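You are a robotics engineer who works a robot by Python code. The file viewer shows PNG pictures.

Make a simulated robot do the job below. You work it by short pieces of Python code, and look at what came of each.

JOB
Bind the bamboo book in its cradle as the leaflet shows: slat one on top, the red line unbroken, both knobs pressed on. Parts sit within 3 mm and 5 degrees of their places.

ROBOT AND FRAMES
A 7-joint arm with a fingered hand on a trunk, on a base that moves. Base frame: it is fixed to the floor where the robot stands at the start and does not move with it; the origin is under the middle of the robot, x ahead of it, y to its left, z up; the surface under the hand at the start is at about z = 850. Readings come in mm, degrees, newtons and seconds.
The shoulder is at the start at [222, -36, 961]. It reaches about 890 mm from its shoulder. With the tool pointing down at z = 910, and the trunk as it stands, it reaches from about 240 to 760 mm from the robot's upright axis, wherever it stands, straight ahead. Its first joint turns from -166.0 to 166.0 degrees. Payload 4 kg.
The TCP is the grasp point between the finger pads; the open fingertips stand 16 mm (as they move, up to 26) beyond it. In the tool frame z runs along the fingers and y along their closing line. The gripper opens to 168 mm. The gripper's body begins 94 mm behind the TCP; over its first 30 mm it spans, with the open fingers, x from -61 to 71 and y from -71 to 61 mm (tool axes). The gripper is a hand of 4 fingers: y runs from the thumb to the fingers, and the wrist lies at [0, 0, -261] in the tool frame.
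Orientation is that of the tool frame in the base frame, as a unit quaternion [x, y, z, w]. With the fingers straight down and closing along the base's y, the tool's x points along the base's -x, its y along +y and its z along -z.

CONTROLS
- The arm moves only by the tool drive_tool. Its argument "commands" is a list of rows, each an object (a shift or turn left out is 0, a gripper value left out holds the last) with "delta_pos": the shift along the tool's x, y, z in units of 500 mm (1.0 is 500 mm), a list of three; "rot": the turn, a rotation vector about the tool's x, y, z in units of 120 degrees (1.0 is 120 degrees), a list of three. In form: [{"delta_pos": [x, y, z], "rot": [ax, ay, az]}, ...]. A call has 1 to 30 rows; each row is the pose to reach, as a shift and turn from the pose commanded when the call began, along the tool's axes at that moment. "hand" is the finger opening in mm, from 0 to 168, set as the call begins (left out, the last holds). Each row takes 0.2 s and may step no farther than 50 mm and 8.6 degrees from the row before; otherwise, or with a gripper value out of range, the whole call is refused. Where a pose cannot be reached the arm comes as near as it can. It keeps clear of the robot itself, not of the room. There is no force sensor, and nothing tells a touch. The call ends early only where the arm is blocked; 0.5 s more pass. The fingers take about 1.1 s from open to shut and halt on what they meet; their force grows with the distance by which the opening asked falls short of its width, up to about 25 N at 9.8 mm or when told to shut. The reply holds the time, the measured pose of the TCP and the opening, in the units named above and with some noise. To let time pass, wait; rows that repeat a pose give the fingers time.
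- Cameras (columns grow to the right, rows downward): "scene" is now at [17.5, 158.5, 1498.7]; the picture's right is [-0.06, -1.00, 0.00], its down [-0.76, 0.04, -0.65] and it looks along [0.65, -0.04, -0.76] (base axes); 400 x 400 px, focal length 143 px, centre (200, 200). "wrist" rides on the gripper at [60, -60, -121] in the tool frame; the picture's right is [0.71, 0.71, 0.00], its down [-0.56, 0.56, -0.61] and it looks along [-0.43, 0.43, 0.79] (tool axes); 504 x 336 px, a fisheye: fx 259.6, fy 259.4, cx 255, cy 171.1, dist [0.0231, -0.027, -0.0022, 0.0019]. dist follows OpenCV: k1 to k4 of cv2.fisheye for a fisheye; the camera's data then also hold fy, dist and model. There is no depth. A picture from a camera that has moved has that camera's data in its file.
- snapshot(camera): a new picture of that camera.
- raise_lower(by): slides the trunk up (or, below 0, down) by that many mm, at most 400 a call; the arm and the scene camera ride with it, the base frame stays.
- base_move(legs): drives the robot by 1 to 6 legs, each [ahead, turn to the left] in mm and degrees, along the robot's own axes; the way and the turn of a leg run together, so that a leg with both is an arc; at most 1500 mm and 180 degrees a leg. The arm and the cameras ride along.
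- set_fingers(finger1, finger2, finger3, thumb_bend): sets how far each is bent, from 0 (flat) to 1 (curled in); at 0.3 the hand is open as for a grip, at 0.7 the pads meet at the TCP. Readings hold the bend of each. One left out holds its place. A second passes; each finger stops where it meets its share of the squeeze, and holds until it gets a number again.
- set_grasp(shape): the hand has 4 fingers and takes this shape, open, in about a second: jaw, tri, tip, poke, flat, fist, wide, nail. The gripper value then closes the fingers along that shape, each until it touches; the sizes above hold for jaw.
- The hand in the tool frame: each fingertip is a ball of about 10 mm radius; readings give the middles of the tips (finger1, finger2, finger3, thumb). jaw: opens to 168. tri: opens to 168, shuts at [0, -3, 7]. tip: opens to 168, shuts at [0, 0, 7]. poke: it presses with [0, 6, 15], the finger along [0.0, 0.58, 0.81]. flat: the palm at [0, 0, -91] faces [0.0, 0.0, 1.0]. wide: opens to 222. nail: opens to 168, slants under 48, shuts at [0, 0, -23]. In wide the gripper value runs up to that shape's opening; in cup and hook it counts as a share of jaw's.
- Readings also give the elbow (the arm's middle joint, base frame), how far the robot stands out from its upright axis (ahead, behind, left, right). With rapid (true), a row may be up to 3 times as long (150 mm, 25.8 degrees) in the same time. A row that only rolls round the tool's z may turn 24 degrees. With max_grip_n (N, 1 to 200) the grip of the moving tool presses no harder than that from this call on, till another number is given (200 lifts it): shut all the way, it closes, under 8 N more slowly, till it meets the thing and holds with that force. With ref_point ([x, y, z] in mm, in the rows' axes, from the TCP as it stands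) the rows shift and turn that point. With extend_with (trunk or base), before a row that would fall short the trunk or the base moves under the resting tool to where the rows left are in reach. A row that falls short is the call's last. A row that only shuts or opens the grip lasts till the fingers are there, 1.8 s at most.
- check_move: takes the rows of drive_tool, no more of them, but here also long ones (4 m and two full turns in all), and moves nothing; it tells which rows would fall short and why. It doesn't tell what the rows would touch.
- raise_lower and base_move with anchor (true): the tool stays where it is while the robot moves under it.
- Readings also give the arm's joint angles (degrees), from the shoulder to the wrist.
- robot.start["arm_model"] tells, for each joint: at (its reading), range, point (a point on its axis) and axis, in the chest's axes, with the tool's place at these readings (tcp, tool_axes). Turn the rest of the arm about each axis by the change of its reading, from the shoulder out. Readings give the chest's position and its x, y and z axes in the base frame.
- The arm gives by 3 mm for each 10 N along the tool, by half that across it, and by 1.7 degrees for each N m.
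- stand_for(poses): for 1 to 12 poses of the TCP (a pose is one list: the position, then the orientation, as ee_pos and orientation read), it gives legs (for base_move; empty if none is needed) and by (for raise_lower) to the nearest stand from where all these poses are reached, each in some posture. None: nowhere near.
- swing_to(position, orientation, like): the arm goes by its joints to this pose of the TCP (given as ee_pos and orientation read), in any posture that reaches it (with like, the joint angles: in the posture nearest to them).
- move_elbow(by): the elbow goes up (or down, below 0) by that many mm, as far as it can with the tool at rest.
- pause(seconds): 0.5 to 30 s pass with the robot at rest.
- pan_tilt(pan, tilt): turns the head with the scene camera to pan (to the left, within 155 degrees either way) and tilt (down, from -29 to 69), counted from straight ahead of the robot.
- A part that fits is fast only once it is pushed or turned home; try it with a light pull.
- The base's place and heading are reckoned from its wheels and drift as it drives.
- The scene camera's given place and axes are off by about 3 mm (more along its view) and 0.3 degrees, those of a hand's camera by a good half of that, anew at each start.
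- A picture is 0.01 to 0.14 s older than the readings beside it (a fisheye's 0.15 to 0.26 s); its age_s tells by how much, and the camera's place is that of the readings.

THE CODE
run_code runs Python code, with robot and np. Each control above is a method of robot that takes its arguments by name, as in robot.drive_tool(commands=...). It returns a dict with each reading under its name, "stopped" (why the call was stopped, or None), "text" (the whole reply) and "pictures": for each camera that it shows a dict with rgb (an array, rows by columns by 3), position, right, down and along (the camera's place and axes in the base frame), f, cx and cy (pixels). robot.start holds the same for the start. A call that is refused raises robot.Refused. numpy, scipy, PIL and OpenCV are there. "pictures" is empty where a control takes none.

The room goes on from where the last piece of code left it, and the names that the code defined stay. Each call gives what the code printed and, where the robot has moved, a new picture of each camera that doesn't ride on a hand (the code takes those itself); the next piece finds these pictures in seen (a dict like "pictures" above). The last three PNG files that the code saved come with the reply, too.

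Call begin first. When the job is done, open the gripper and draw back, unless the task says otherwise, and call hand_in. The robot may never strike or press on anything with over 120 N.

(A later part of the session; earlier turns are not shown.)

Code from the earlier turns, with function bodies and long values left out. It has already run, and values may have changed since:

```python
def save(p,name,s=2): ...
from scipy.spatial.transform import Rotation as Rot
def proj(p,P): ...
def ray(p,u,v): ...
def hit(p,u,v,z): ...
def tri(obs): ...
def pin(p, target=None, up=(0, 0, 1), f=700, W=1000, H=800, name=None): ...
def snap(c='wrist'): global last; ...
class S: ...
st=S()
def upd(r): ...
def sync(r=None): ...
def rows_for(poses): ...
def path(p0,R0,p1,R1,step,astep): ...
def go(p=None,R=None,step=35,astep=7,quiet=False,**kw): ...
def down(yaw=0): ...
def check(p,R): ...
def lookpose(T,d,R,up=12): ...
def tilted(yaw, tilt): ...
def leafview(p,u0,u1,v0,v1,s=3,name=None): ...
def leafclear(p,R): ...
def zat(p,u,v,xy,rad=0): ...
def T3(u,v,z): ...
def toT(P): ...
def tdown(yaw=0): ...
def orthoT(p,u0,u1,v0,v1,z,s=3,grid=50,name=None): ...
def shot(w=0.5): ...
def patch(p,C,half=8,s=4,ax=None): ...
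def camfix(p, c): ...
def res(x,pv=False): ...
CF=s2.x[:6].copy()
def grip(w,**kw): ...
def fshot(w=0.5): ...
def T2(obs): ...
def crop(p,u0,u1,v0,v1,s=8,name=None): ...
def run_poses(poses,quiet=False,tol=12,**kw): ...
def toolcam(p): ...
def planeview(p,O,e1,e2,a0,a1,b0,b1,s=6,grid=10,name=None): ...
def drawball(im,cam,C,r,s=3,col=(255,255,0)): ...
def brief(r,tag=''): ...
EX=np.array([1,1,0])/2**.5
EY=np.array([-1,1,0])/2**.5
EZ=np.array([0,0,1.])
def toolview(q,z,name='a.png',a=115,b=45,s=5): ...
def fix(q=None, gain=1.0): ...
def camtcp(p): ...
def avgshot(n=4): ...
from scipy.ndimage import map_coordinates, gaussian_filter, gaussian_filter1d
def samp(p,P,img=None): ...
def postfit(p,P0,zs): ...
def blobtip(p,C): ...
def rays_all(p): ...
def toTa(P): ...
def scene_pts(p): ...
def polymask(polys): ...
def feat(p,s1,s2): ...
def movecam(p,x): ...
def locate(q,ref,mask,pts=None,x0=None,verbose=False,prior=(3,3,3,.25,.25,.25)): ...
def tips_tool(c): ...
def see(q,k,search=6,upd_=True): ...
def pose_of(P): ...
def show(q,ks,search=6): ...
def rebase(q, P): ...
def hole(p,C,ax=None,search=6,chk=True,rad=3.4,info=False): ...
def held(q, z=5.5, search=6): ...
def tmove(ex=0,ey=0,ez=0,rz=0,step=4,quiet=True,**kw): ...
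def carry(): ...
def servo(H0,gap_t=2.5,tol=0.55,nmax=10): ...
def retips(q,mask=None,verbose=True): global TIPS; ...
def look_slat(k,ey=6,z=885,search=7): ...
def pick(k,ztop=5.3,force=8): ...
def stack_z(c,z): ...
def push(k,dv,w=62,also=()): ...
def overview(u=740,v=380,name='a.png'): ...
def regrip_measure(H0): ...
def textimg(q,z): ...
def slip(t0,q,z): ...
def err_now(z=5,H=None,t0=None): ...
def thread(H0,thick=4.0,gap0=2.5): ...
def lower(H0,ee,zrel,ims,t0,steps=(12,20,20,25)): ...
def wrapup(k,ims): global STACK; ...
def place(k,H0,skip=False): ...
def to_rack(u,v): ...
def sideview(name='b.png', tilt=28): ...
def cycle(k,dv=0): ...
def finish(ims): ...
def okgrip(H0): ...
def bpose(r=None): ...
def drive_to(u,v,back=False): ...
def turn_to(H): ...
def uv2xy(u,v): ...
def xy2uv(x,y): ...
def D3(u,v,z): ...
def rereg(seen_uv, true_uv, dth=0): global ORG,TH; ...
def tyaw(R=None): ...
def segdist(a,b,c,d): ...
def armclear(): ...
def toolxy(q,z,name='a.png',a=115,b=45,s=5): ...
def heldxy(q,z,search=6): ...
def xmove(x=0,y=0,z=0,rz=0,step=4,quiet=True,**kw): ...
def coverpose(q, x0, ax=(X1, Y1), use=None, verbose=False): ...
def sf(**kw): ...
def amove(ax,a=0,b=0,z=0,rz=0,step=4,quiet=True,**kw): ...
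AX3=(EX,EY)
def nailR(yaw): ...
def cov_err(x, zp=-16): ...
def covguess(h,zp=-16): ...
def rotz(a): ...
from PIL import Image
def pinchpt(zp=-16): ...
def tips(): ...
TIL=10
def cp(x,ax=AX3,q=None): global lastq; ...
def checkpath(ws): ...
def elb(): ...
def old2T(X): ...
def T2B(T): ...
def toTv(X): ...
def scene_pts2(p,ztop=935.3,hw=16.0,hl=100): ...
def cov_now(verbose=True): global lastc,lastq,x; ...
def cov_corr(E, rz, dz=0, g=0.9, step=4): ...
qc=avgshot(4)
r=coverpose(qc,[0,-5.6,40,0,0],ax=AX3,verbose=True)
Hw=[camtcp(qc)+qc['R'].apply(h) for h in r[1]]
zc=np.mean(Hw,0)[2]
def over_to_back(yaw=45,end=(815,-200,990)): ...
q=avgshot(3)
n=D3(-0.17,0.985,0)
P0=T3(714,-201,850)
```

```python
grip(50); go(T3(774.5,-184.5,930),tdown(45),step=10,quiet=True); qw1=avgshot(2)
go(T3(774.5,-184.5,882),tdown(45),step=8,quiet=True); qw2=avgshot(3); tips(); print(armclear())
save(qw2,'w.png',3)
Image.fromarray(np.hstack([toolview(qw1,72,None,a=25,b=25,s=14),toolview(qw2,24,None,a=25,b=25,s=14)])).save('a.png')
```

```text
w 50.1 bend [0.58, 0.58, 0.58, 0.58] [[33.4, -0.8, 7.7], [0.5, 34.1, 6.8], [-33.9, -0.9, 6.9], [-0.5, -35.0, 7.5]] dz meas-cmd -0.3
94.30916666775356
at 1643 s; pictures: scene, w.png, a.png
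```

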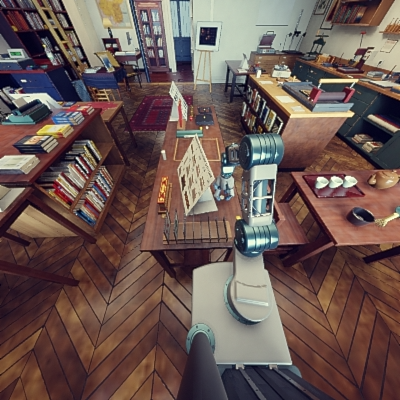

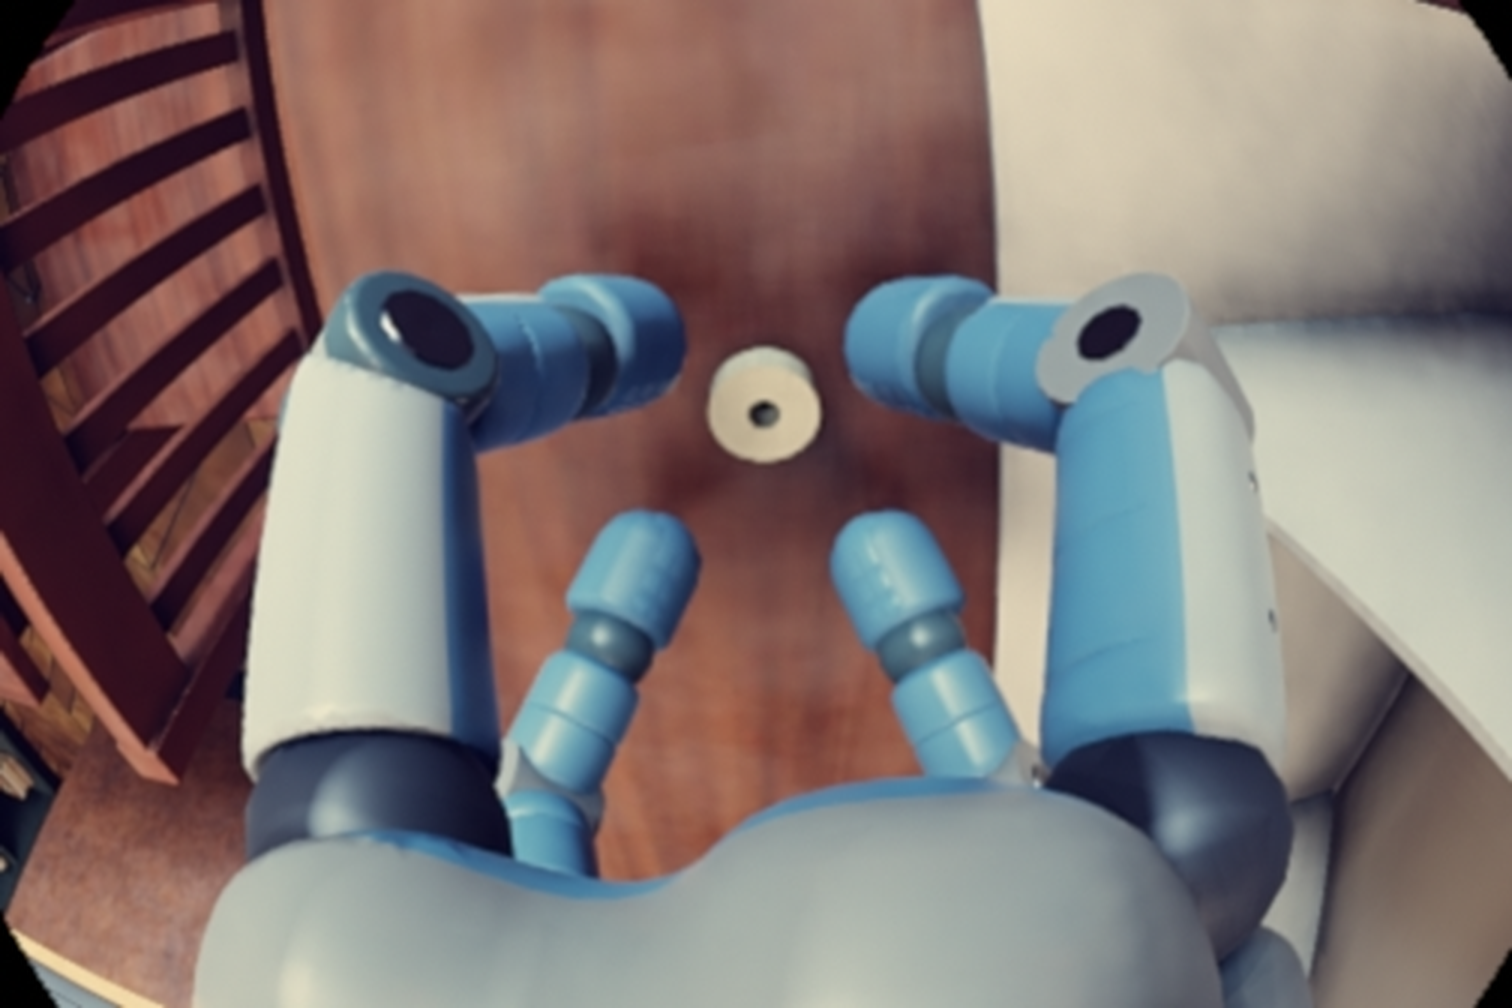

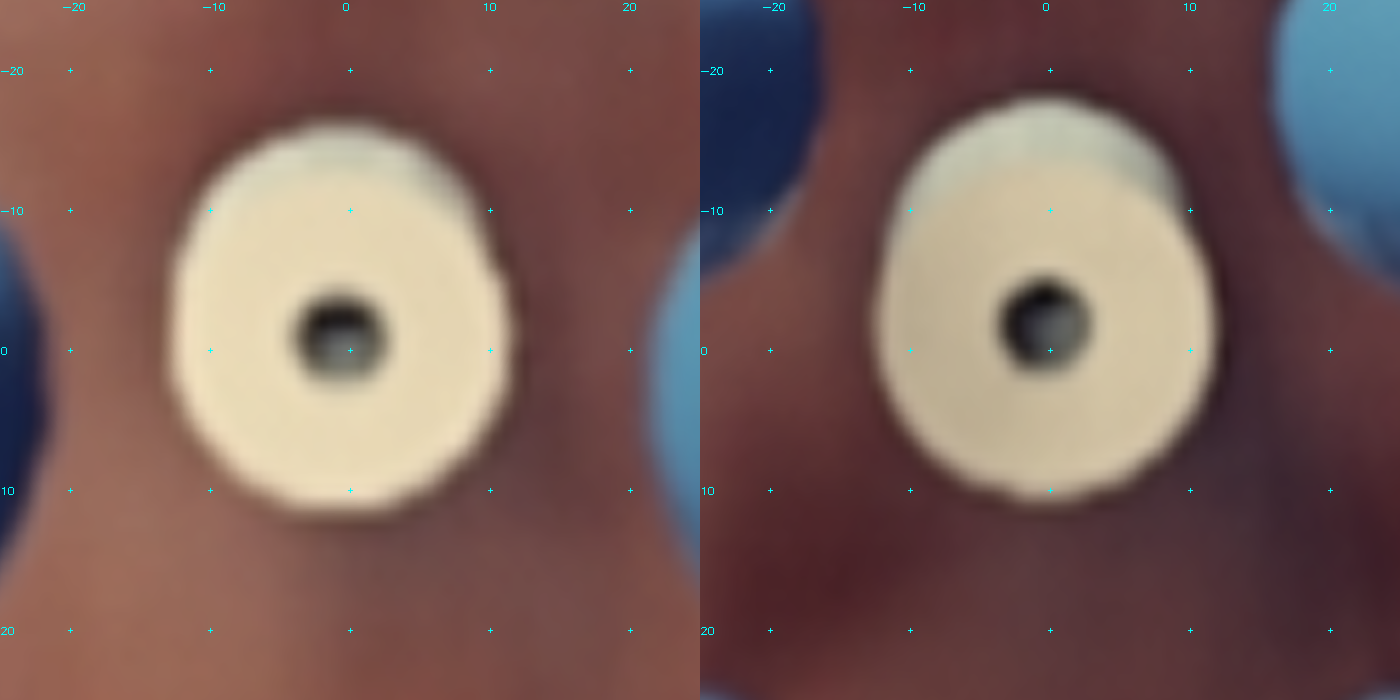

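```python
def wfit(q,C,R0=12.2,ax=None,ang=(-20,200),verbose=True,search=6):
    # washer's hole in the tool frame on the plane z=C[2], and the depth that its rim gives
    tc=toolcam(q); C=np.array(C,float); P=EX*C[0]+EY*C[1]+EZ*C[2]
    h=hole(tc,P,ax=(EX,EY),search=search)
    if h is None:
        print('  no washer hole'); return None
    P=hit(tc,h[0],h[1],C[2]); G=q.get('rgbf',q['rgb']).astype(np.float32); G=G[...,0]+G[...,1]*0.7
    an=np.radians(np.arange(ang[0],ang[1]+1,5)); D=np.cos(an)[:,None]*EX+np.sin(an)[:,None]*EY; rs=np.arange(8,16.5,0.05)
    uv=proj(tc,P+D[:,None,:]*rs[None,:,None]); pr=map_coordinates(G,[uv[...,1],uv[...,0]],order=3)
    gr=-np.gradient(gaussian_filter1d(pr,4,axis=1),axis=1); w2=np.clip(gr-0.7*gr.max(1,keepdims=True),0,None); re=(w2*rs).sum(1)/(w2.sum(1)+1e-9)
    R=np.median(re); zc=tc['position'][2]; zr=zc+(C[2]-zc)*R0/R
    o=np.array([P@EX,P@EY,C[2]])
    if verbose: print('  washer',np.round(o,2),'rim %.2f (iqr %.2f) -> z %.1f'%(R,np.subtract(*np.percentile(re,[75,25])),zr))
    return o,R,zr
wfit(qw1,[0,0,72]); o=wfit(qw2,[0,-1,24])[0]
grip(36); tmove(o[0],o[1],10,step=4); q=fshot(); o=wfit(q,[0,0,14])[0]; tips()
tmove(o[0],o[1],2,step=2); ft0=np.array(st.r['fingertips'])
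for k in range(6):
    q=fshot(); zz=toT(st.p)[2]-858; print(round(toT(st.p)[2],1),round(q['tcp'][2],1)); o=wfit(q,[0,0,zz])[0]; tips()
    if np.abs(np.array(st.r['fingertips'])-ft0).max()>0.4: break
    tmove(0,0,1.3,step=2)
save(q,'w.png',3)
```

```text
washer [-0.63 -0.36 72.  ] rim 11.83 (iqr 0.25) -> z 77.9
  washer [-0.22 -1.63 24.  ] rim 12.08 (iqr 0.23) -> z 25.5
  washer [-0.7   0.08 14.  ] rim 12.04 (iqr 0.09) -> z 15.8
  w 35.7 bend [0.62, 0.62, 0.62, 0.62] [[26.6, -0.4, 6.3], [0.3, 26.2, 5.7], [-27.3, -0.3, 6.6], [-0.5, -27.3, 7.6]] dz meas-cmd 0.0
870.0 869.7
  washer [ 0.27 -0.15 12.  ] rim 12.07 (iqr 0.13) -> z 13.4
  w 35.7 bend [0.62, 0.62, 0.62, 0.62] [[26.6, -0.4, 6.3], [0.3, 26.2, 5.7], [-27.3, -0.3, 6.6], [-0.5, -27.3, 7.6]] dz meas-cmd -0.3
868.7 869.2
  washer [-0.85  0.5  10.7 ] rim 12.10 (iqr 0.09) -> z 11.7
  w 35.7 bend [0.62, 0.62, 0.62, 0.62] [[26.6, -0.4, 6.3], [0.3, 26.2, 5.7], [-27.3, -0.3, 6.6], [-0.5, -27.3, 7.6]] dz meas-cmd 0.5
867.4 867.2
  washer [-0.71  0.62  9.4 ] rim 12.06 (iqr 0.10) -> z 10.9
  w 36.3 bend [0.62, 0.62, 0.62, 0.61] [[26.6, -0.4, 6.3], [0.3, 26.2, 5.7], [-27.3, -0.3, 6.6], [-0.5, -27.3, 7.6]] dz meas-cmd -0.2
866.1 867.4
  washer [-0.62 -0.35  8.1 ] rim 11.93 (iqr 0.10) -> z 11.0
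  w 35.3 bend [0.62, 0.62, 0.62, 0.62] [[26.3, 0.4, 6.8], [0.1, 27.1, 7.2], [-27.3, -0.3, 6.6], [-0.5, -27.0, 7.3]] dz meas-cmd 1.3
at 1650 s; pictures: scene, w.png
```

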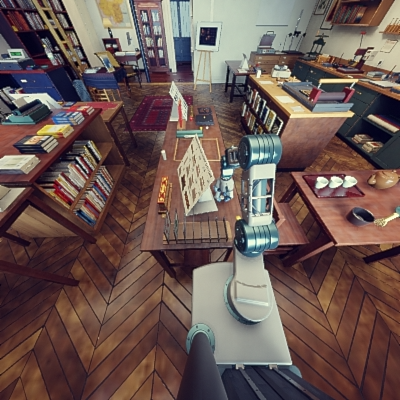

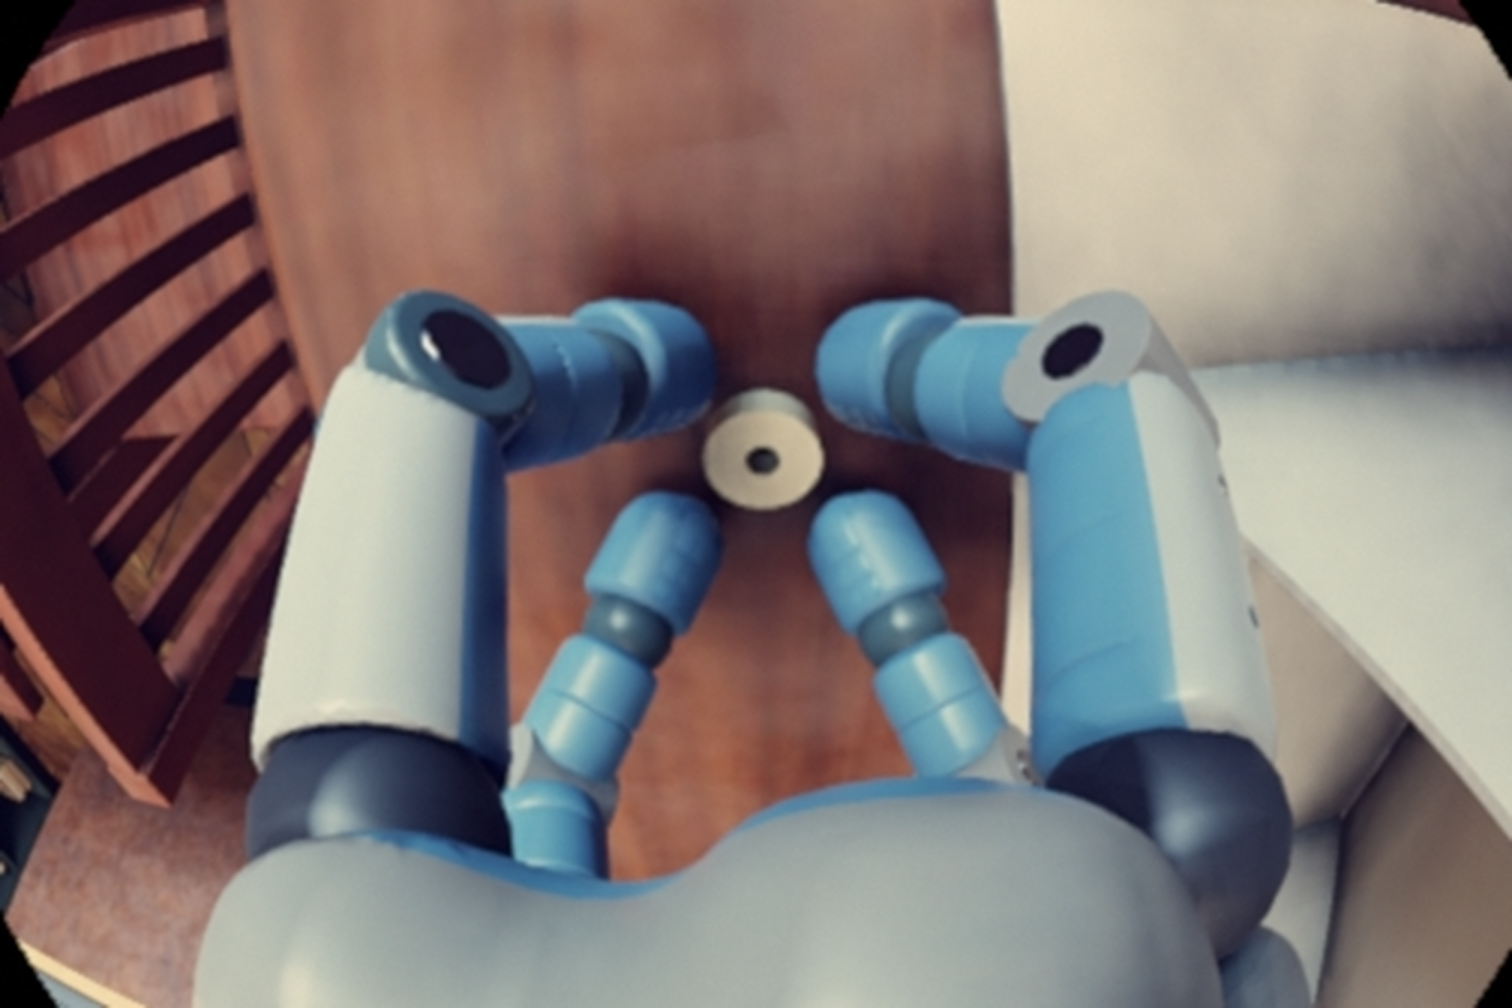

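```python
import functools
_wfit=wfit
wfit=functools.partial(_wfit,R0=12.07)
grip(0,max_grip_n=4); tips(); upd(robot.pause(seconds=0.8)); tips()
q=fshot(); o=wfit(q,[0,0,9.3],ang=(60,120)); ims=[toolview(q,9.3,None,a=35,b=35,s=7)]
for k in range(2):
    go(st.p+[0,0,3.5],step=2,quiet=True); q=fshot(); tips(); o=wfit(q,[0,0,9.3],ang=(60,120)); ims.append(toolview(q,9.3,None,a=35,b=35,s=7))
Image.fromarray(np.hstack(ims)).save('a.png')
```

```text
w 20.1 bend [0.65, 0.65, 0.65, 0.65] [[20.5, -0.3, 6.9], [0.1, 19.9, 6.9], [-20.5, -0.2, 5.8], [-0.4, -18.9, 7.1]] dz meas-cmd 2.8
  w 17.8 bend [0.67, 0.66, 0.66, 0.66] [[16.5, -0.7, 6.2], [0.1, 18.2, 7.4], [-18.4, 0.1, 5.5], [0.8, -17.2, 6.4]] dz meas-cmd 1.3
  washer [-0.21  0.04  9.3 ] rim 11.78 (iqr 1.06) -> z 12.5
  w 16.6 bend [0.69, 0.69, 0.69, 0.67] [[12.1, 0.3, 4.5], [0.3, 13.7, 4.3], [-13.3, -0.1, 4.1], [0.2, -13.3, 5.0]] dz meas-cmd 0.9
  washer [-3.8  -5.22  9.3 ] rim 11.25 (iqr 3.08) -> z 18.7
  w 0.0 bend [0.68, 0.68, 0.68, 0.7] [[11.8, 0.5, 8.8], [-0.7, 11.0, 8.0], [-13.9, 0.1, 8.0], [0.1, -10.2, 8.7]] dz meas-cmd 2.2
  no washer hole
at 1655 s; pictures: scene, a.png
```

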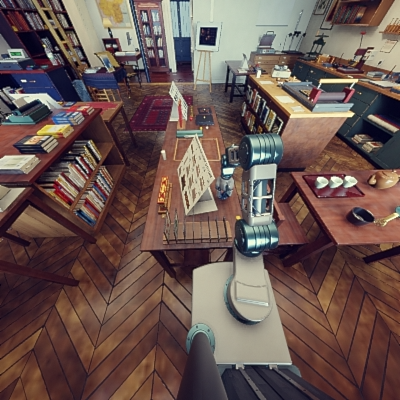

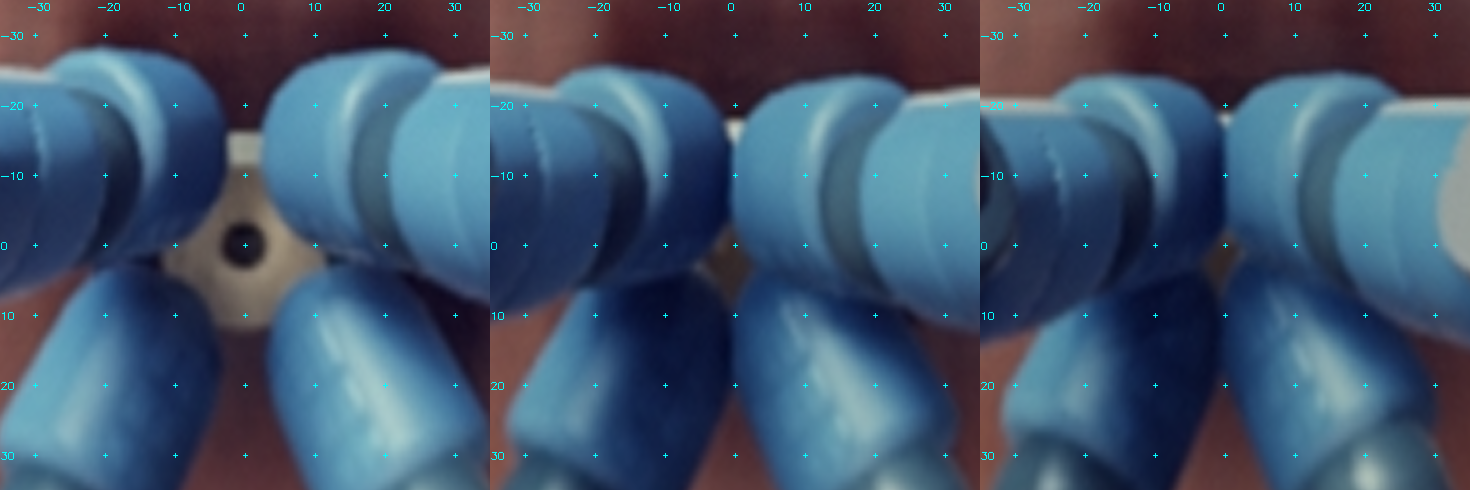

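```python
go(st.p+[0,0,6],quiet=True); grip(38,max_grip_n=12); upd(robot.pause(seconds=0.6))
q=fshot(); zz=toT(st.p)[2]-858; o=wfit(q,[0,0,zz])[0]
tmove(o[0],o[1],zz-10.3,step=3); q=fshot(); o=wfit(q,[0,0,10.3])[0]
grip(27); upd(robot.pause(seconds=0.5)); tips()
for k in range(4):
    go(st.p+D3(18.5,0,0),step=3.5,quiet=True); q=fshot(); r=wfit(q,[0,0,10.3],ang=(60,120)); 
    if r is None: break
    zz=q['tcp'][2]; print(toT(st.p),zz)
toolview(q,19.3,a=70,b=50,s=7)
```

```text
washer [-1.58  0.54 21.1 ] rim 12.12 (iqr 0.14) -> z 20.5
  washer [-0.02 -0.27 10.3 ] rim 12.06 (iqr 0.11) -> z 10.4
  w 27.9 bend [0.63, 0.63, 0.64, 0.63] [[22.1, -0.5, 7.8], [0.1, 22.6, 7.0], [-23.6, 0.1, 7.2], [0.0, -23.1, 7.1]] dz meas-cmd 0.7
  washer [ 4.62 -0.24 10.3 ] rim 11.86 (iqr 0.19) -> z 12.7
[ 795.51 -185.51  868.3 ] 867.7
  washer [ 4.64 -0.14 10.3 ] rim 11.97 (iqr 0.22) -> z 11.4
[ 814.01 -185.51  868.3 ] 868.5
  washer [ 4.45 -0.48 10.3 ] rim 11.95 (iqr 0.10) -> z 11.6
[ 832.51 -185.51  868.3 ] 868.1
  washer [ 4.91 -0.84 10.3 ] rim 11.99 (iqr 0.30) -> z 11.2
[ 851.01 -185.51  868.3 ] 868.0
at 1669 s; pictures: scene, a.png
```

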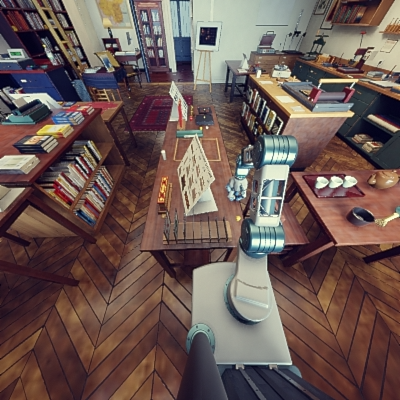

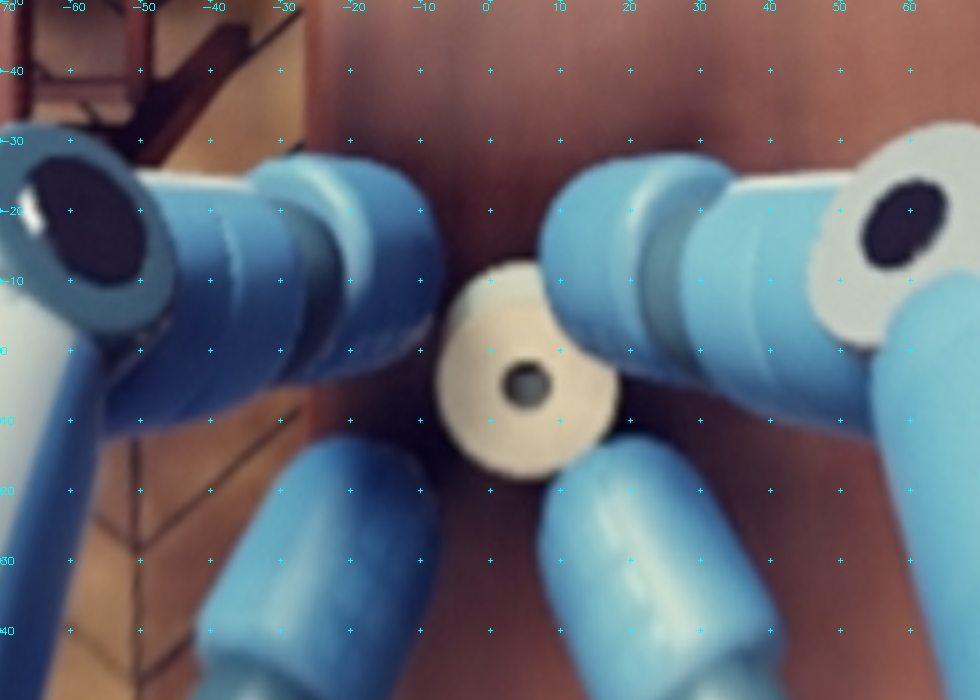

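```python
grip(42); upd(robot.pause(seconds=0.4)); go(st.p+[0,0,65],step=12,quiet=True)
ZP=-16
def nailgo(Pw,yaw,**kw):
    Rn=nailR(yaw); return go(Pw-Rn.apply([0,0,ZP]),Rn,quiet=True,**kw)
nailgo(T3(846.2,-186.2,935),-45,step=12,astep=7)
upd(robot.set_grasp(shape='nail')); grip(35,max_grip_n=15); upd(robot.pause(seconds=0.5)); tips()
def lev():
    # level axes in the tool frame of the tilted nail pose: along x, along y, downward
    Rt=Rot.from_euler('y',-TIL,degrees=True); return Rt.apply([1,0,0]),Rt.apply([0,1,0]),Rt.apply([0,0,1])
def wfit2(q,g,ang=((-35,35),(145,215)),search=6,verbose=True,R0=12.07,scale=True):
    # washer's top centre from the pinch point, in level axes (x,y,down)
    a1,a2,a3=lev(); O=np.array([0,0,ZP]); tc=toolcam(q); c=tc['position']
    P=O+g[0]*a1+g[1]*a2+g[2]*a3
    h=hole(tc,P,ax=(a1,a2),search=search)
    if h is None: print('  no washer hole'); return None
    d=ray(tc,*h); P=c+d*((P-c)@a3)/(d@a3)
    G=q.get('rgbf',q['rgb']).astype(np.float32); G=G[...,0]+G[...,1]*0.7
    an=np.radians(np.concatenate([np.arange(a,b+1,4) for a,b in ang])); D=np.cos(an)[:,None]*a1+np.sin(an)[:,None]*a2; rs=np.arange(8,16,0.05)
    uv=proj(tc,P+D[:,None,:]*rs[None,:,None]); pr=map_coordinates(G,[uv[...,1],uv[...,0]],order=3)
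    gr=-np.gradient(gaussian_filter1d(pr,4,axis=1),axis=1); w2=np.clip(gr-0.7*gr.max(1,keepdims=True),0,None); re=(w2*rs).sum(1)/(w2.sum(1)+1e-9)
    R=np.median(re); P2=c+(P-c)*R0/R; o=np.array([(P-O)@a for a in (a1,a2,a3)]); o2=np.array([(P2-O)@a for a in (a1,a2,a3)])
    if verbose: print('  washer',o,'rim %.2f (iqr %.2f) ->'%(R,np.subtract(*np.percentile(re,[75,25]))),o2)
    return o2 if scale else o
def lmove(a=0,b=0,z=0,step=4,**kw):
    a1,a2,a3=lev(); return go(st.p+st.R.apply(a*a1+b*a2+z*a3),step=step,quiet=True,**kw)
def lview(q,z,a=40,b=40,s=8,name='a.png'):
    a1,a2,a3=lev(); return planeview(toolcam(q),np.array([0,0,ZP])+z*a3,a1,a2,-a,a,-b,b,s=s,name=name)
nailgo(T3(846.2,-186.2,885),-45,step=8)
q=avgshot(2); o=wfit2(q,[0,0,27],ang=((150,215),),scale=False); save(q,'w.png',3); lview(q,27)
```

```text
Traceback (most recent call last):
  File "code144", line 1, in <module>
    grip(42); upd(robot.pause(seconds=0.4)); go(st.p+[0,0,65],step=12,quiet=True)
                  ~~~~~~~~~~~^^^^^^^^^^^^^
Refused: 0.4 is not a number from 0.5 to 30
at 1669 s; pictures: scene
```

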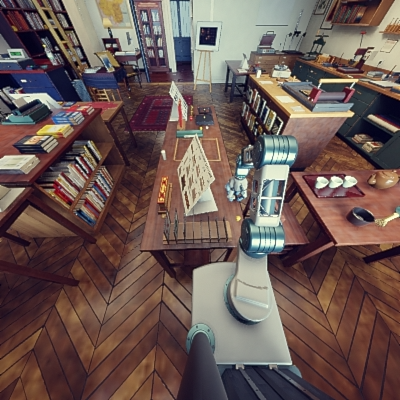

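```python
upd(robot.pause(seconds=0.5)); go(st.p+[0,0,65],step=12,quiet=True)
ZP=-16
def nailgo(Pw,yaw,**kw):
    Rn=nailR(yaw); return go(Pw-Rn.apply([0,0,ZP]),Rn,quiet=True,**kw)
nailgo(T3(846.2,-186.2,935),-45,step=12,astep=7)
upd(robot.set_grasp(shape='nail')); grip(35,max_grip_n=15); upd(robot.pause(seconds=0.5)); tips()
def lev():
    # level axes in the tool frame of the tilted nail pose: along x, along y, downward
    Rt=Rot.from_euler('y',-TIL,degrees=True); return Rt.apply([1,0,0]),Rt.apply([0,1,0]),Rt.apply([0,0,1])
def wfit2(q,g,ang=((-35,35),(145,215)),search=6,verbose=True,R0=12.07,scale=True):
    # washer's top centre from the pinch point, in level axes (x,y,down)
    a1,a2,a3=lev(); O=np.array([0,0,ZP]); tc=toolcam(q); c=tc['position']
    P=O+g[0]*a1+g[1]*a2+g[2]*a3
    h=hole(tc,P,ax=(a1,a2),search=search)
    if h is None: print('  no washer hole'); return None
    d=ray(tc,*h); P=c+d*((P-c)@a3)/(d@a3)
    G=q.get('rgbf',q['rgb']).astype(np.float32); G=G[...,0]+G[...,1]*0.7
    an=np.radians(np.concatenate([np.arange(a,b+1,4) for a,b in ang])); D=np.cos(an)[:,None]*a1+np.sin(an)[:,None]*a2; rs=np.arange(8,16,0.05)
    uv=proj(tc,P+D[:,None,:]*rs[None,:,None]); pr=map_coordinates(G,[uv[...,1],uv[...,0]],order=3)
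    gr=-np.gradient(gaussian_filter1d(pr,4,axis=1),axis=1); w2=np.clip(gr-0.7*gr.max(1,keepdims=True),0,None); re=(w2*rs).sum(1)/(w2.sum(1)+1e-9)
    R=np.median(re); P2=c+(P-c)*R0/R; o=np.array([(P-O)@a for a in (a1,a2,a3)]); o2=np.array([(P2-O)@a for a in (a1,a2,a3)])
    if verbose: print('  washer',o,'rim %.2f (iqr %.2f) ->'%(R,np.subtract(*np.percentile(re,[75,25]))),o2)
    return o2 if scale else o
def lmove(a=0,b=0,z=0,step=4,**kw):
    a1,a2,a3=lev(); return go(st.p+st.R.apply(a*a1+b*a2+z*a3),step=step,quiet=True,**kw)
def lview(q,z,a=40,b=40,s=8,name='a.png'):
    a1,a2,a3=lev(); return planeview(toolcam(q),np.array([0,0,ZP])+z*a3,a1,a2,-a,a,-b,b,s=s,name=name)
print(st.R.apply(lev()[2]))
nailgo(T3(846.2,-186.2,885),-45,step=8)
q=avgshot(2); o=wfit2(q,[0,0,27],ang=((150,215),),scale=False); save(q,'w.png',3); lview(q,27)
```

```text
w 35.1 bend [0.04, 0.69, 0.03, 0.45] [[124.4, 0.1, -13.3], [0.8, 26.3, -24.6], [-124.6, -0.1, -12.9], [0.8, -26.9, -24.4]] dz meas-cmd -0.0
[ 0.  0. -1.]
  washer [-0.47  0.59 27.  ] rim 12.12 (iqr 0.49) -> [-0.31  0.36 26.48]
at 1681 s; pictures: scene, w.png, a.png
```

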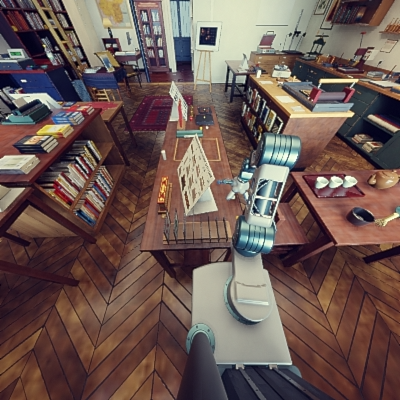

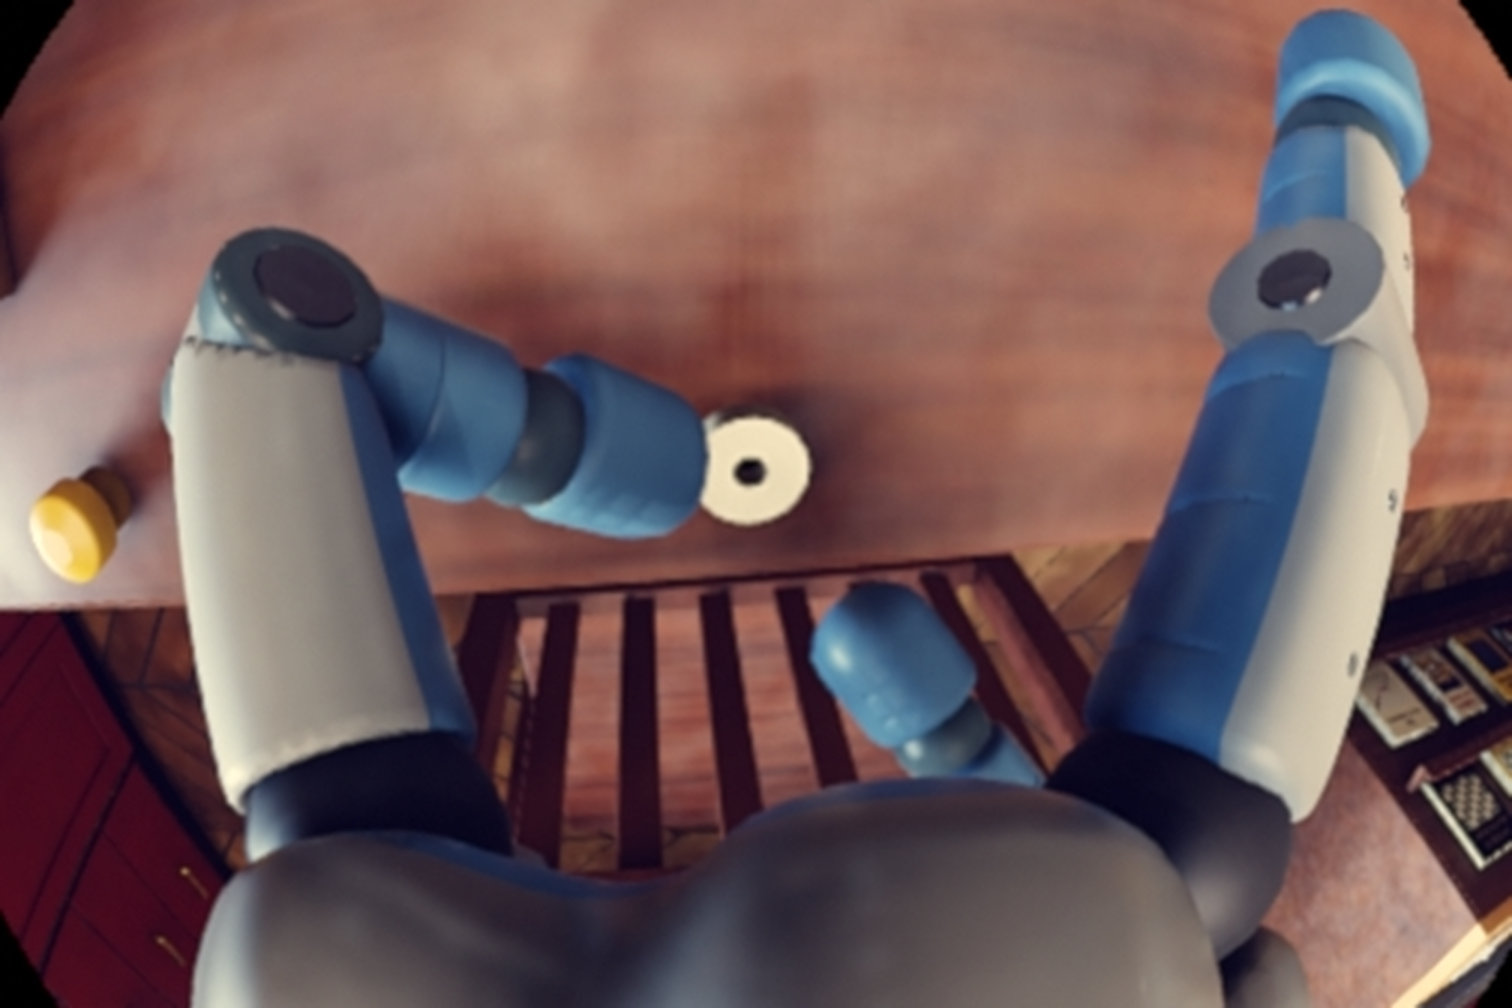

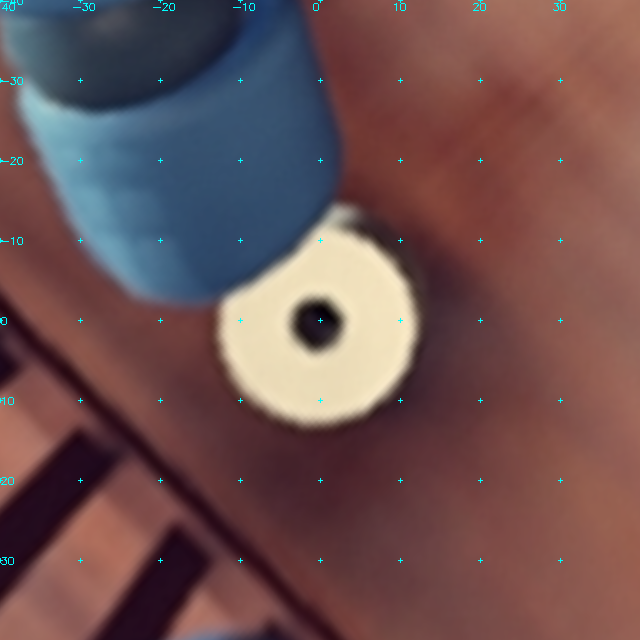

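```python
AW=((10,50),(140,205))
lmove(o[0]+0.9,o[1],16); q=fshot(); o=wfit2(q,[-0.9,0,11],ang=AW)
lmove(o[0]+0.9,o[1],o[2]-2); q=fshot(); o=wfit2(q,[-0.9,0,2],ang=AW); tips()
ft0=np.array(st.r['fingertips'])
for k in range(7):
    dz=min(max(o[2]+4.0,1.3),3); lmove((o[0]+0.9)*.7,o[1]*.7,dz,step=2); q=fshot(); o=wfit2(q,[-0.9,0,o[2]-dz],ang=AW); tips(); print('   pinch z',round(pinchpt()[2],1))
    if np.abs(np.array(st.r['fingertips'])-ft0).max()>0.4: break
save(q,'w.png',3)
```

```text
washer [-0.2   0.09 11.  ] rim 12.21 (iqr 0.11) -> [ 0.29 -0.62  9.56]
  washer [-0.89  0.09  2.  ] rim 11.98 (iqr 0.08) -> [-1.21  0.55  2.86]
  w 35.1 bend [0.04, 0.69, 0.03, 0.45] [[124.4, 0.1, -13.3], [0.8, 26.3, -24.6], [-124.6, -0.1, -12.9], [0.8, -26.9, -24.4]] dz meas-cmd 0.7
  washer [-1.52 -0.47 -0.14] rim 12.13 (iqr 0.14) -> [-1.29 -0.79 -0.74]
  w 35.1 bend [0.04, 0.69, 0.03, 0.45] [[124.4, 0.1, -13.3], [0.8, 26.3, -24.6], [-124.6, -0.1, -12.9], [0.8, -26.9, -24.4]] dz meas-cmd -1.8
   pinch z 858.4
  washer [-0.95 -0.48 -3.74] rim 12.03 (iqr 0.08) -> [-1.08 -0.29 -3.4 ]
  w 35.1 bend [0.04, 0.69, 0.03, 0.45] [[124.4, 0.1, -13.3], [0.8, 26.3, -24.6], [-124.6, -0.1, -12.9], [0.8, -26.9, -24.4]] dz meas-cmd -0.8
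   pinch z 855.4
  washer [-0.41  0.26 -4.7 ] rim 12.07 (iqr 0.12) -> [-0.4   0.24 -4.74]
  w 35.1 bend [0.04, 0.69, 0.03, 0.45] [[124.4, 0.1, -13.3], [0.8, 26.3, -24.6], [-124.6, -0.1, -12.9], [0.8, -26.9, -24.4]] dz meas-cmd -0.2
   pinch z 854.1
  washer [-0.56 -1.1  -6.04] rim 11.93 (iqr 0.08) -> [-1.05 -0.4  -4.8 ]
  w 35.1 bend [0.04, 0.69, 0.03, 0.45] [[124.4, 0.1, -13.3], [0.8, 26.3, -24.6], [-124.6, -0.1, -12.9], [-0.1, -27.8, -24.4]] dz meas-cmd 0.5
   pinch z 852.8
at 1688 s; pictures: scene, w.png
```

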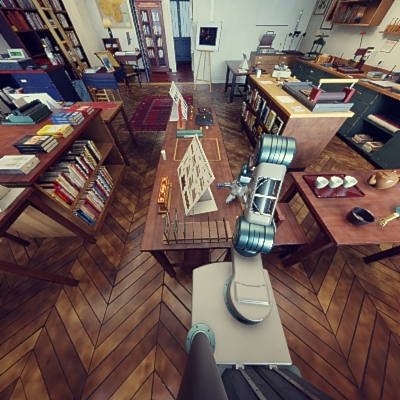

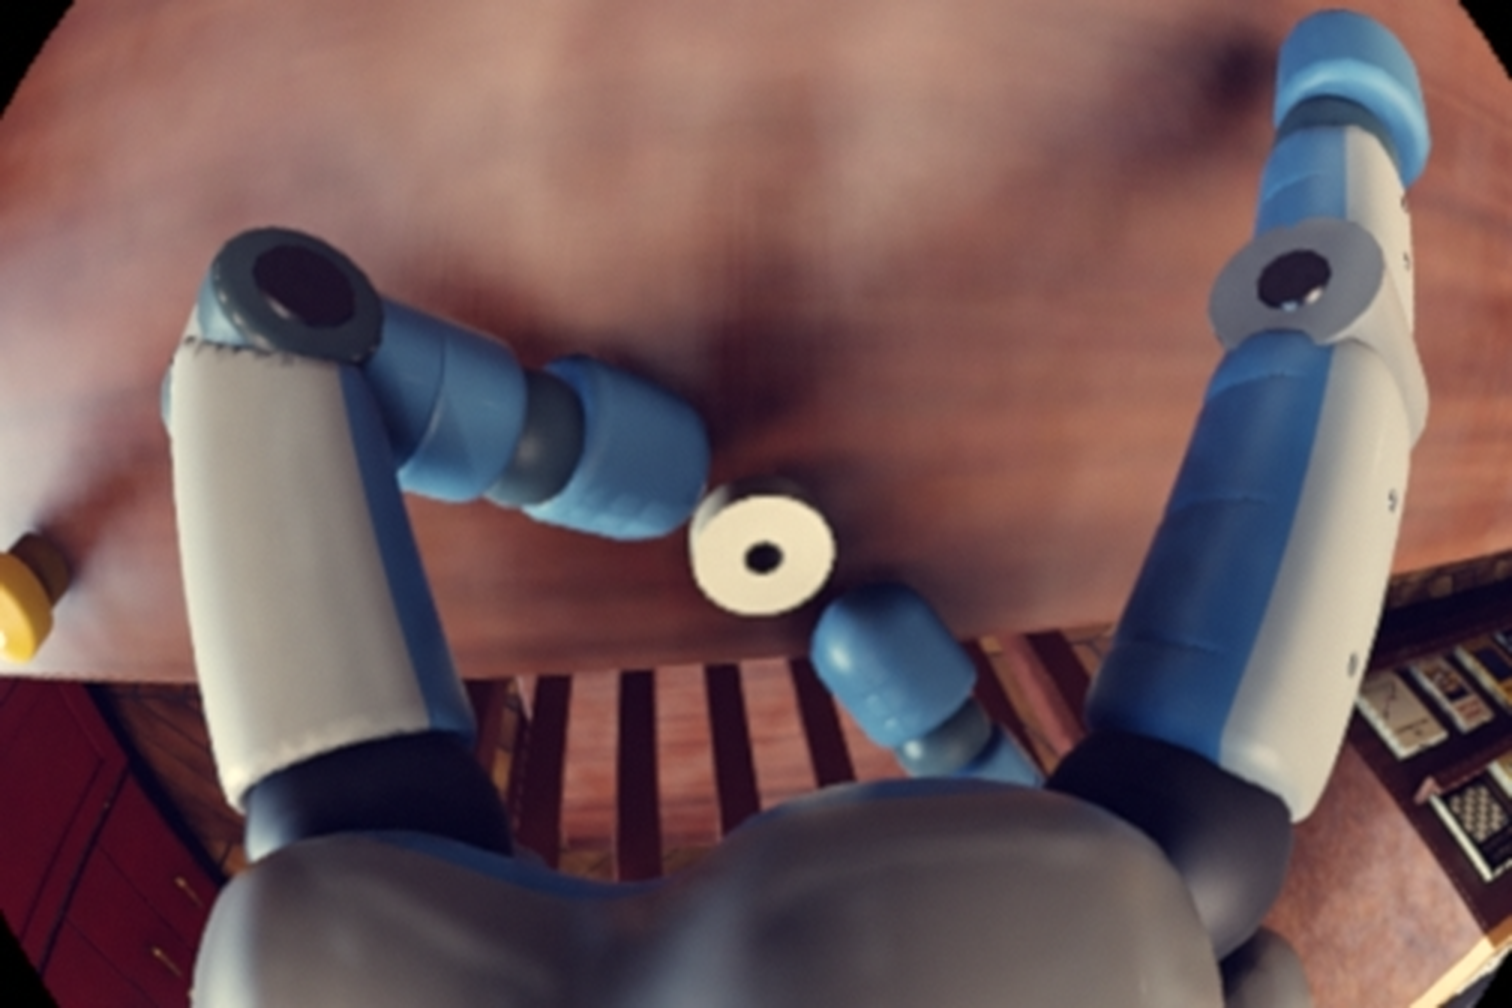

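```python
lmove(0,0,0.8); tips()
grip(0,max_grip_n=5); tips()
q=snap(); q=camfix(q,CF); ims=[lview(q,-5,30,30,name=None)]
go(st.p+[0,0,8],step=8,quiet=True); tips()
q=fshot(); ims.append(lview(q,-5,30,30,name=None)); o=wfit2(q,[-0.9,0,-4.8],ang=((-5,35),(145,195)))
Image.fromarray(np.hstack(ims)).save('a.png'); save(q,'w.png',3)
```

```text
w 35.1 bend [0.04, 0.69, 0.03, 0.45] [[124.4, 0.1, -13.3], [0.8, 26.3, -24.6], [-124.6, -0.1, -12.9], [-0.1, -27.8, -24.4]] dz meas-cmd 1.2
  w 20.9 bend [0.04, 0.73, 0.03, 0.5] [[124.4, 0.1, -13.3], [-0.3, 20.0, -24.1], [-124.6, -0.1, -12.9], [-0.6, -19.3, -24.3]] dz meas-cmd 0.3
  w 19.0 bend [0.12, 0.74, 0.12, 0.51] [[115.8, 0.4, -6.5], [-0.3, 18.0, -24.5], [-116.3, -0.2, -6.0], [-0.1, -18.3, -23.7]] dz meas-cmd -1.4
  washer [-1.08 -0.41 -4.8 ] rim 12.06 (iqr 0.10) -> [-1.12 -0.35 -4.7 ]
at 1691 s; pictures: scene, a.png, w.png
```

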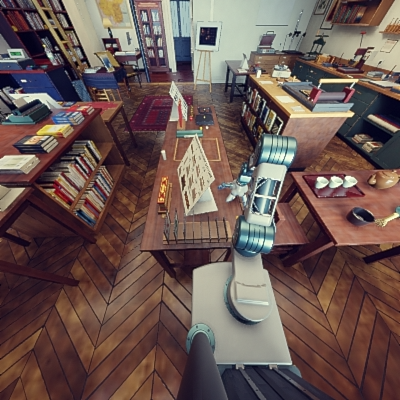

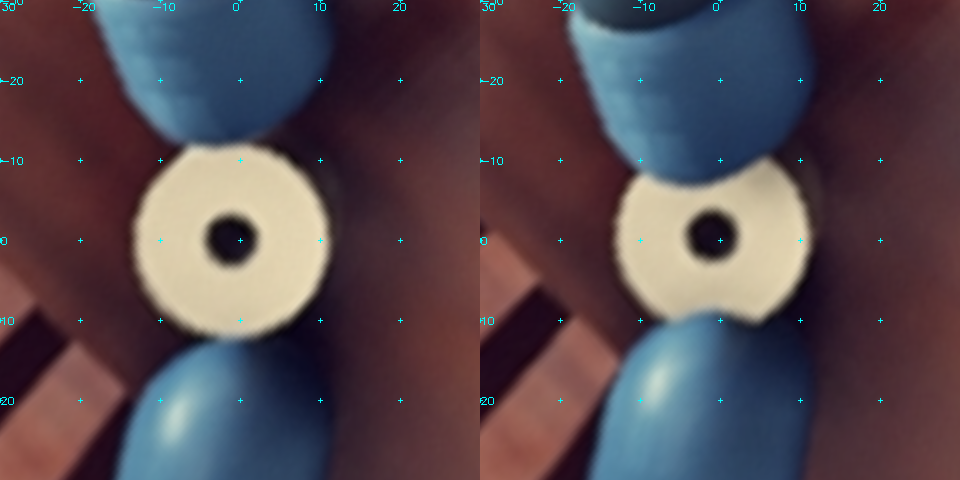

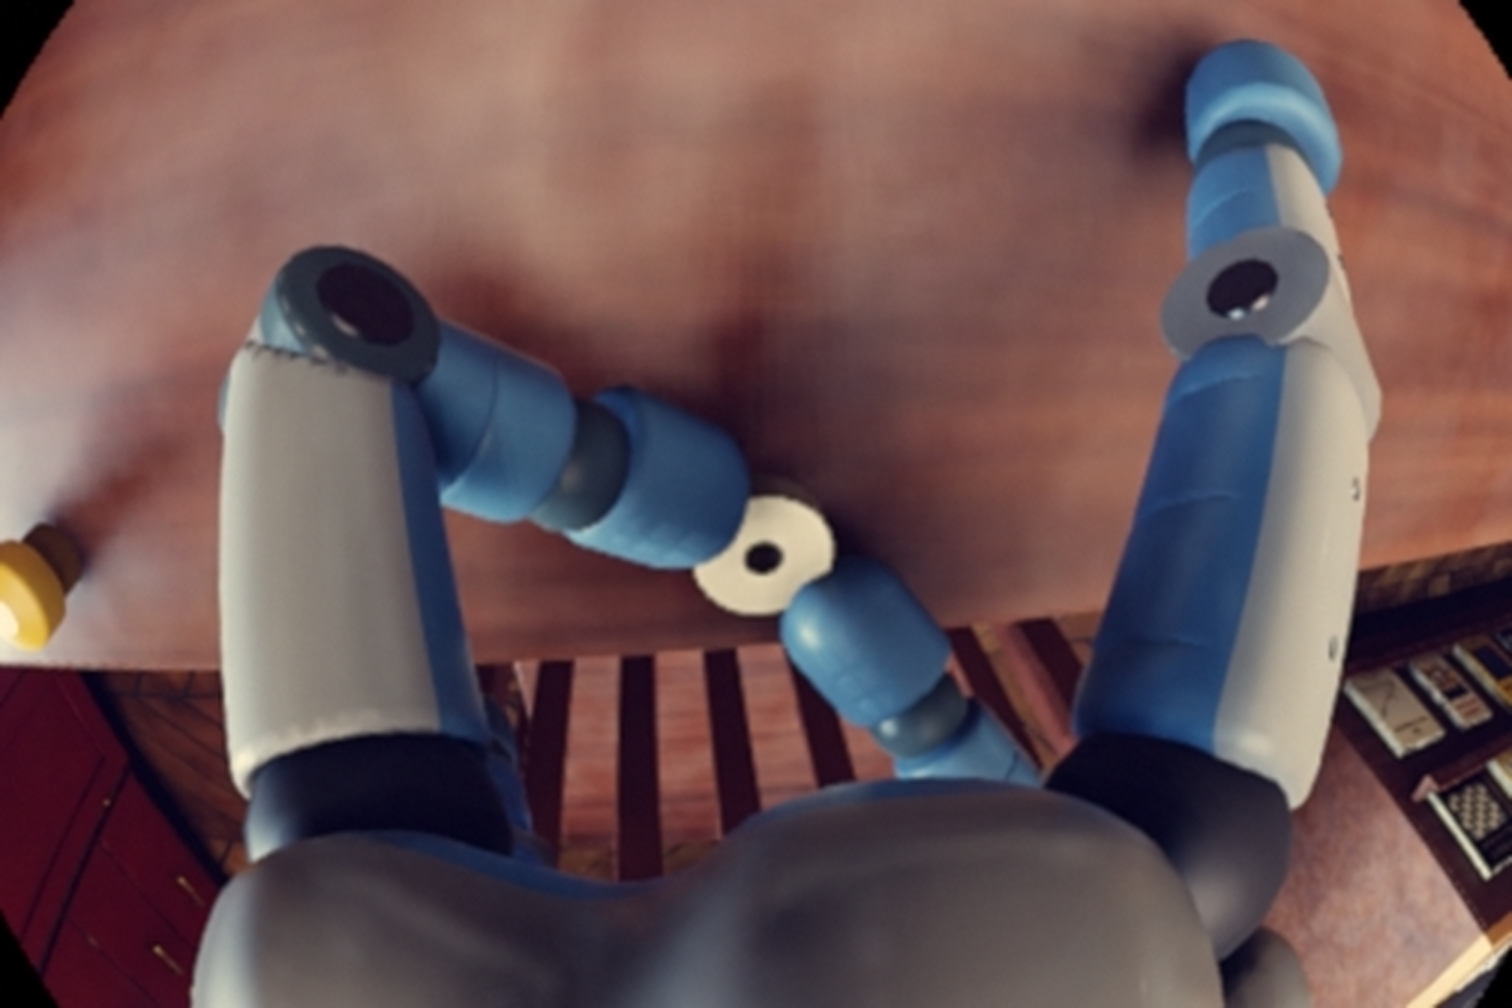

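```python
AH=((-5,35),(145,195))
for k in range(3):
    upd(robot.pause(seconds=4)); q=fshot(); tips(); o=wfit2(q,[-1.1,-0.35,-4.7],ang=AH)
q=avgshot(3); lview(q,o[2],25,25,s=16)
```

```text
w 18.0 bend [0.23, 0.74, 0.21, 0.52] [[102.7, 0.4, 1.7], [-0.3, 18.0, -24.5], [-105.2, 0.0, 2.4], [-0.1, -18.3, -23.7]] dz meas-cmd -1.7
  washer [-1.06 -0.45 -4.7 ] rim 12.08 (iqr 0.09) -> [-1.01 -0.51 -4.81]
  w 18.0 bend [0.23, 0.74, 0.21, 0.52] [[102.7, 0.4, 1.7], [-0.3, 18.0, -24.5], [-105.2, 0.0, 2.4], [-0.1, -18.3, -23.7]] dz meas-cmd -1.7
  washer [-1.05 -0.45 -4.7 ] rim 12.10 (iqr 0.09) -> [-0.96 -0.58 -4.93]
  w 18.0 bend [0.23, 0.74, 0.21, 0.52] [[102.7, 0.4, 1.7], [-0.3, 18.0, -24.5], [-105.2, 0.0, 2.4], [-0.1, -18.3, -23.7]] dz meas-cmd -1.7
  washer [-1.05 -0.45 -4.7 ] rim 12.08 (iqr 0.08) -> [-1.   -0.52 -4.82]
at 1705 s; pictures: scene, a.png
```

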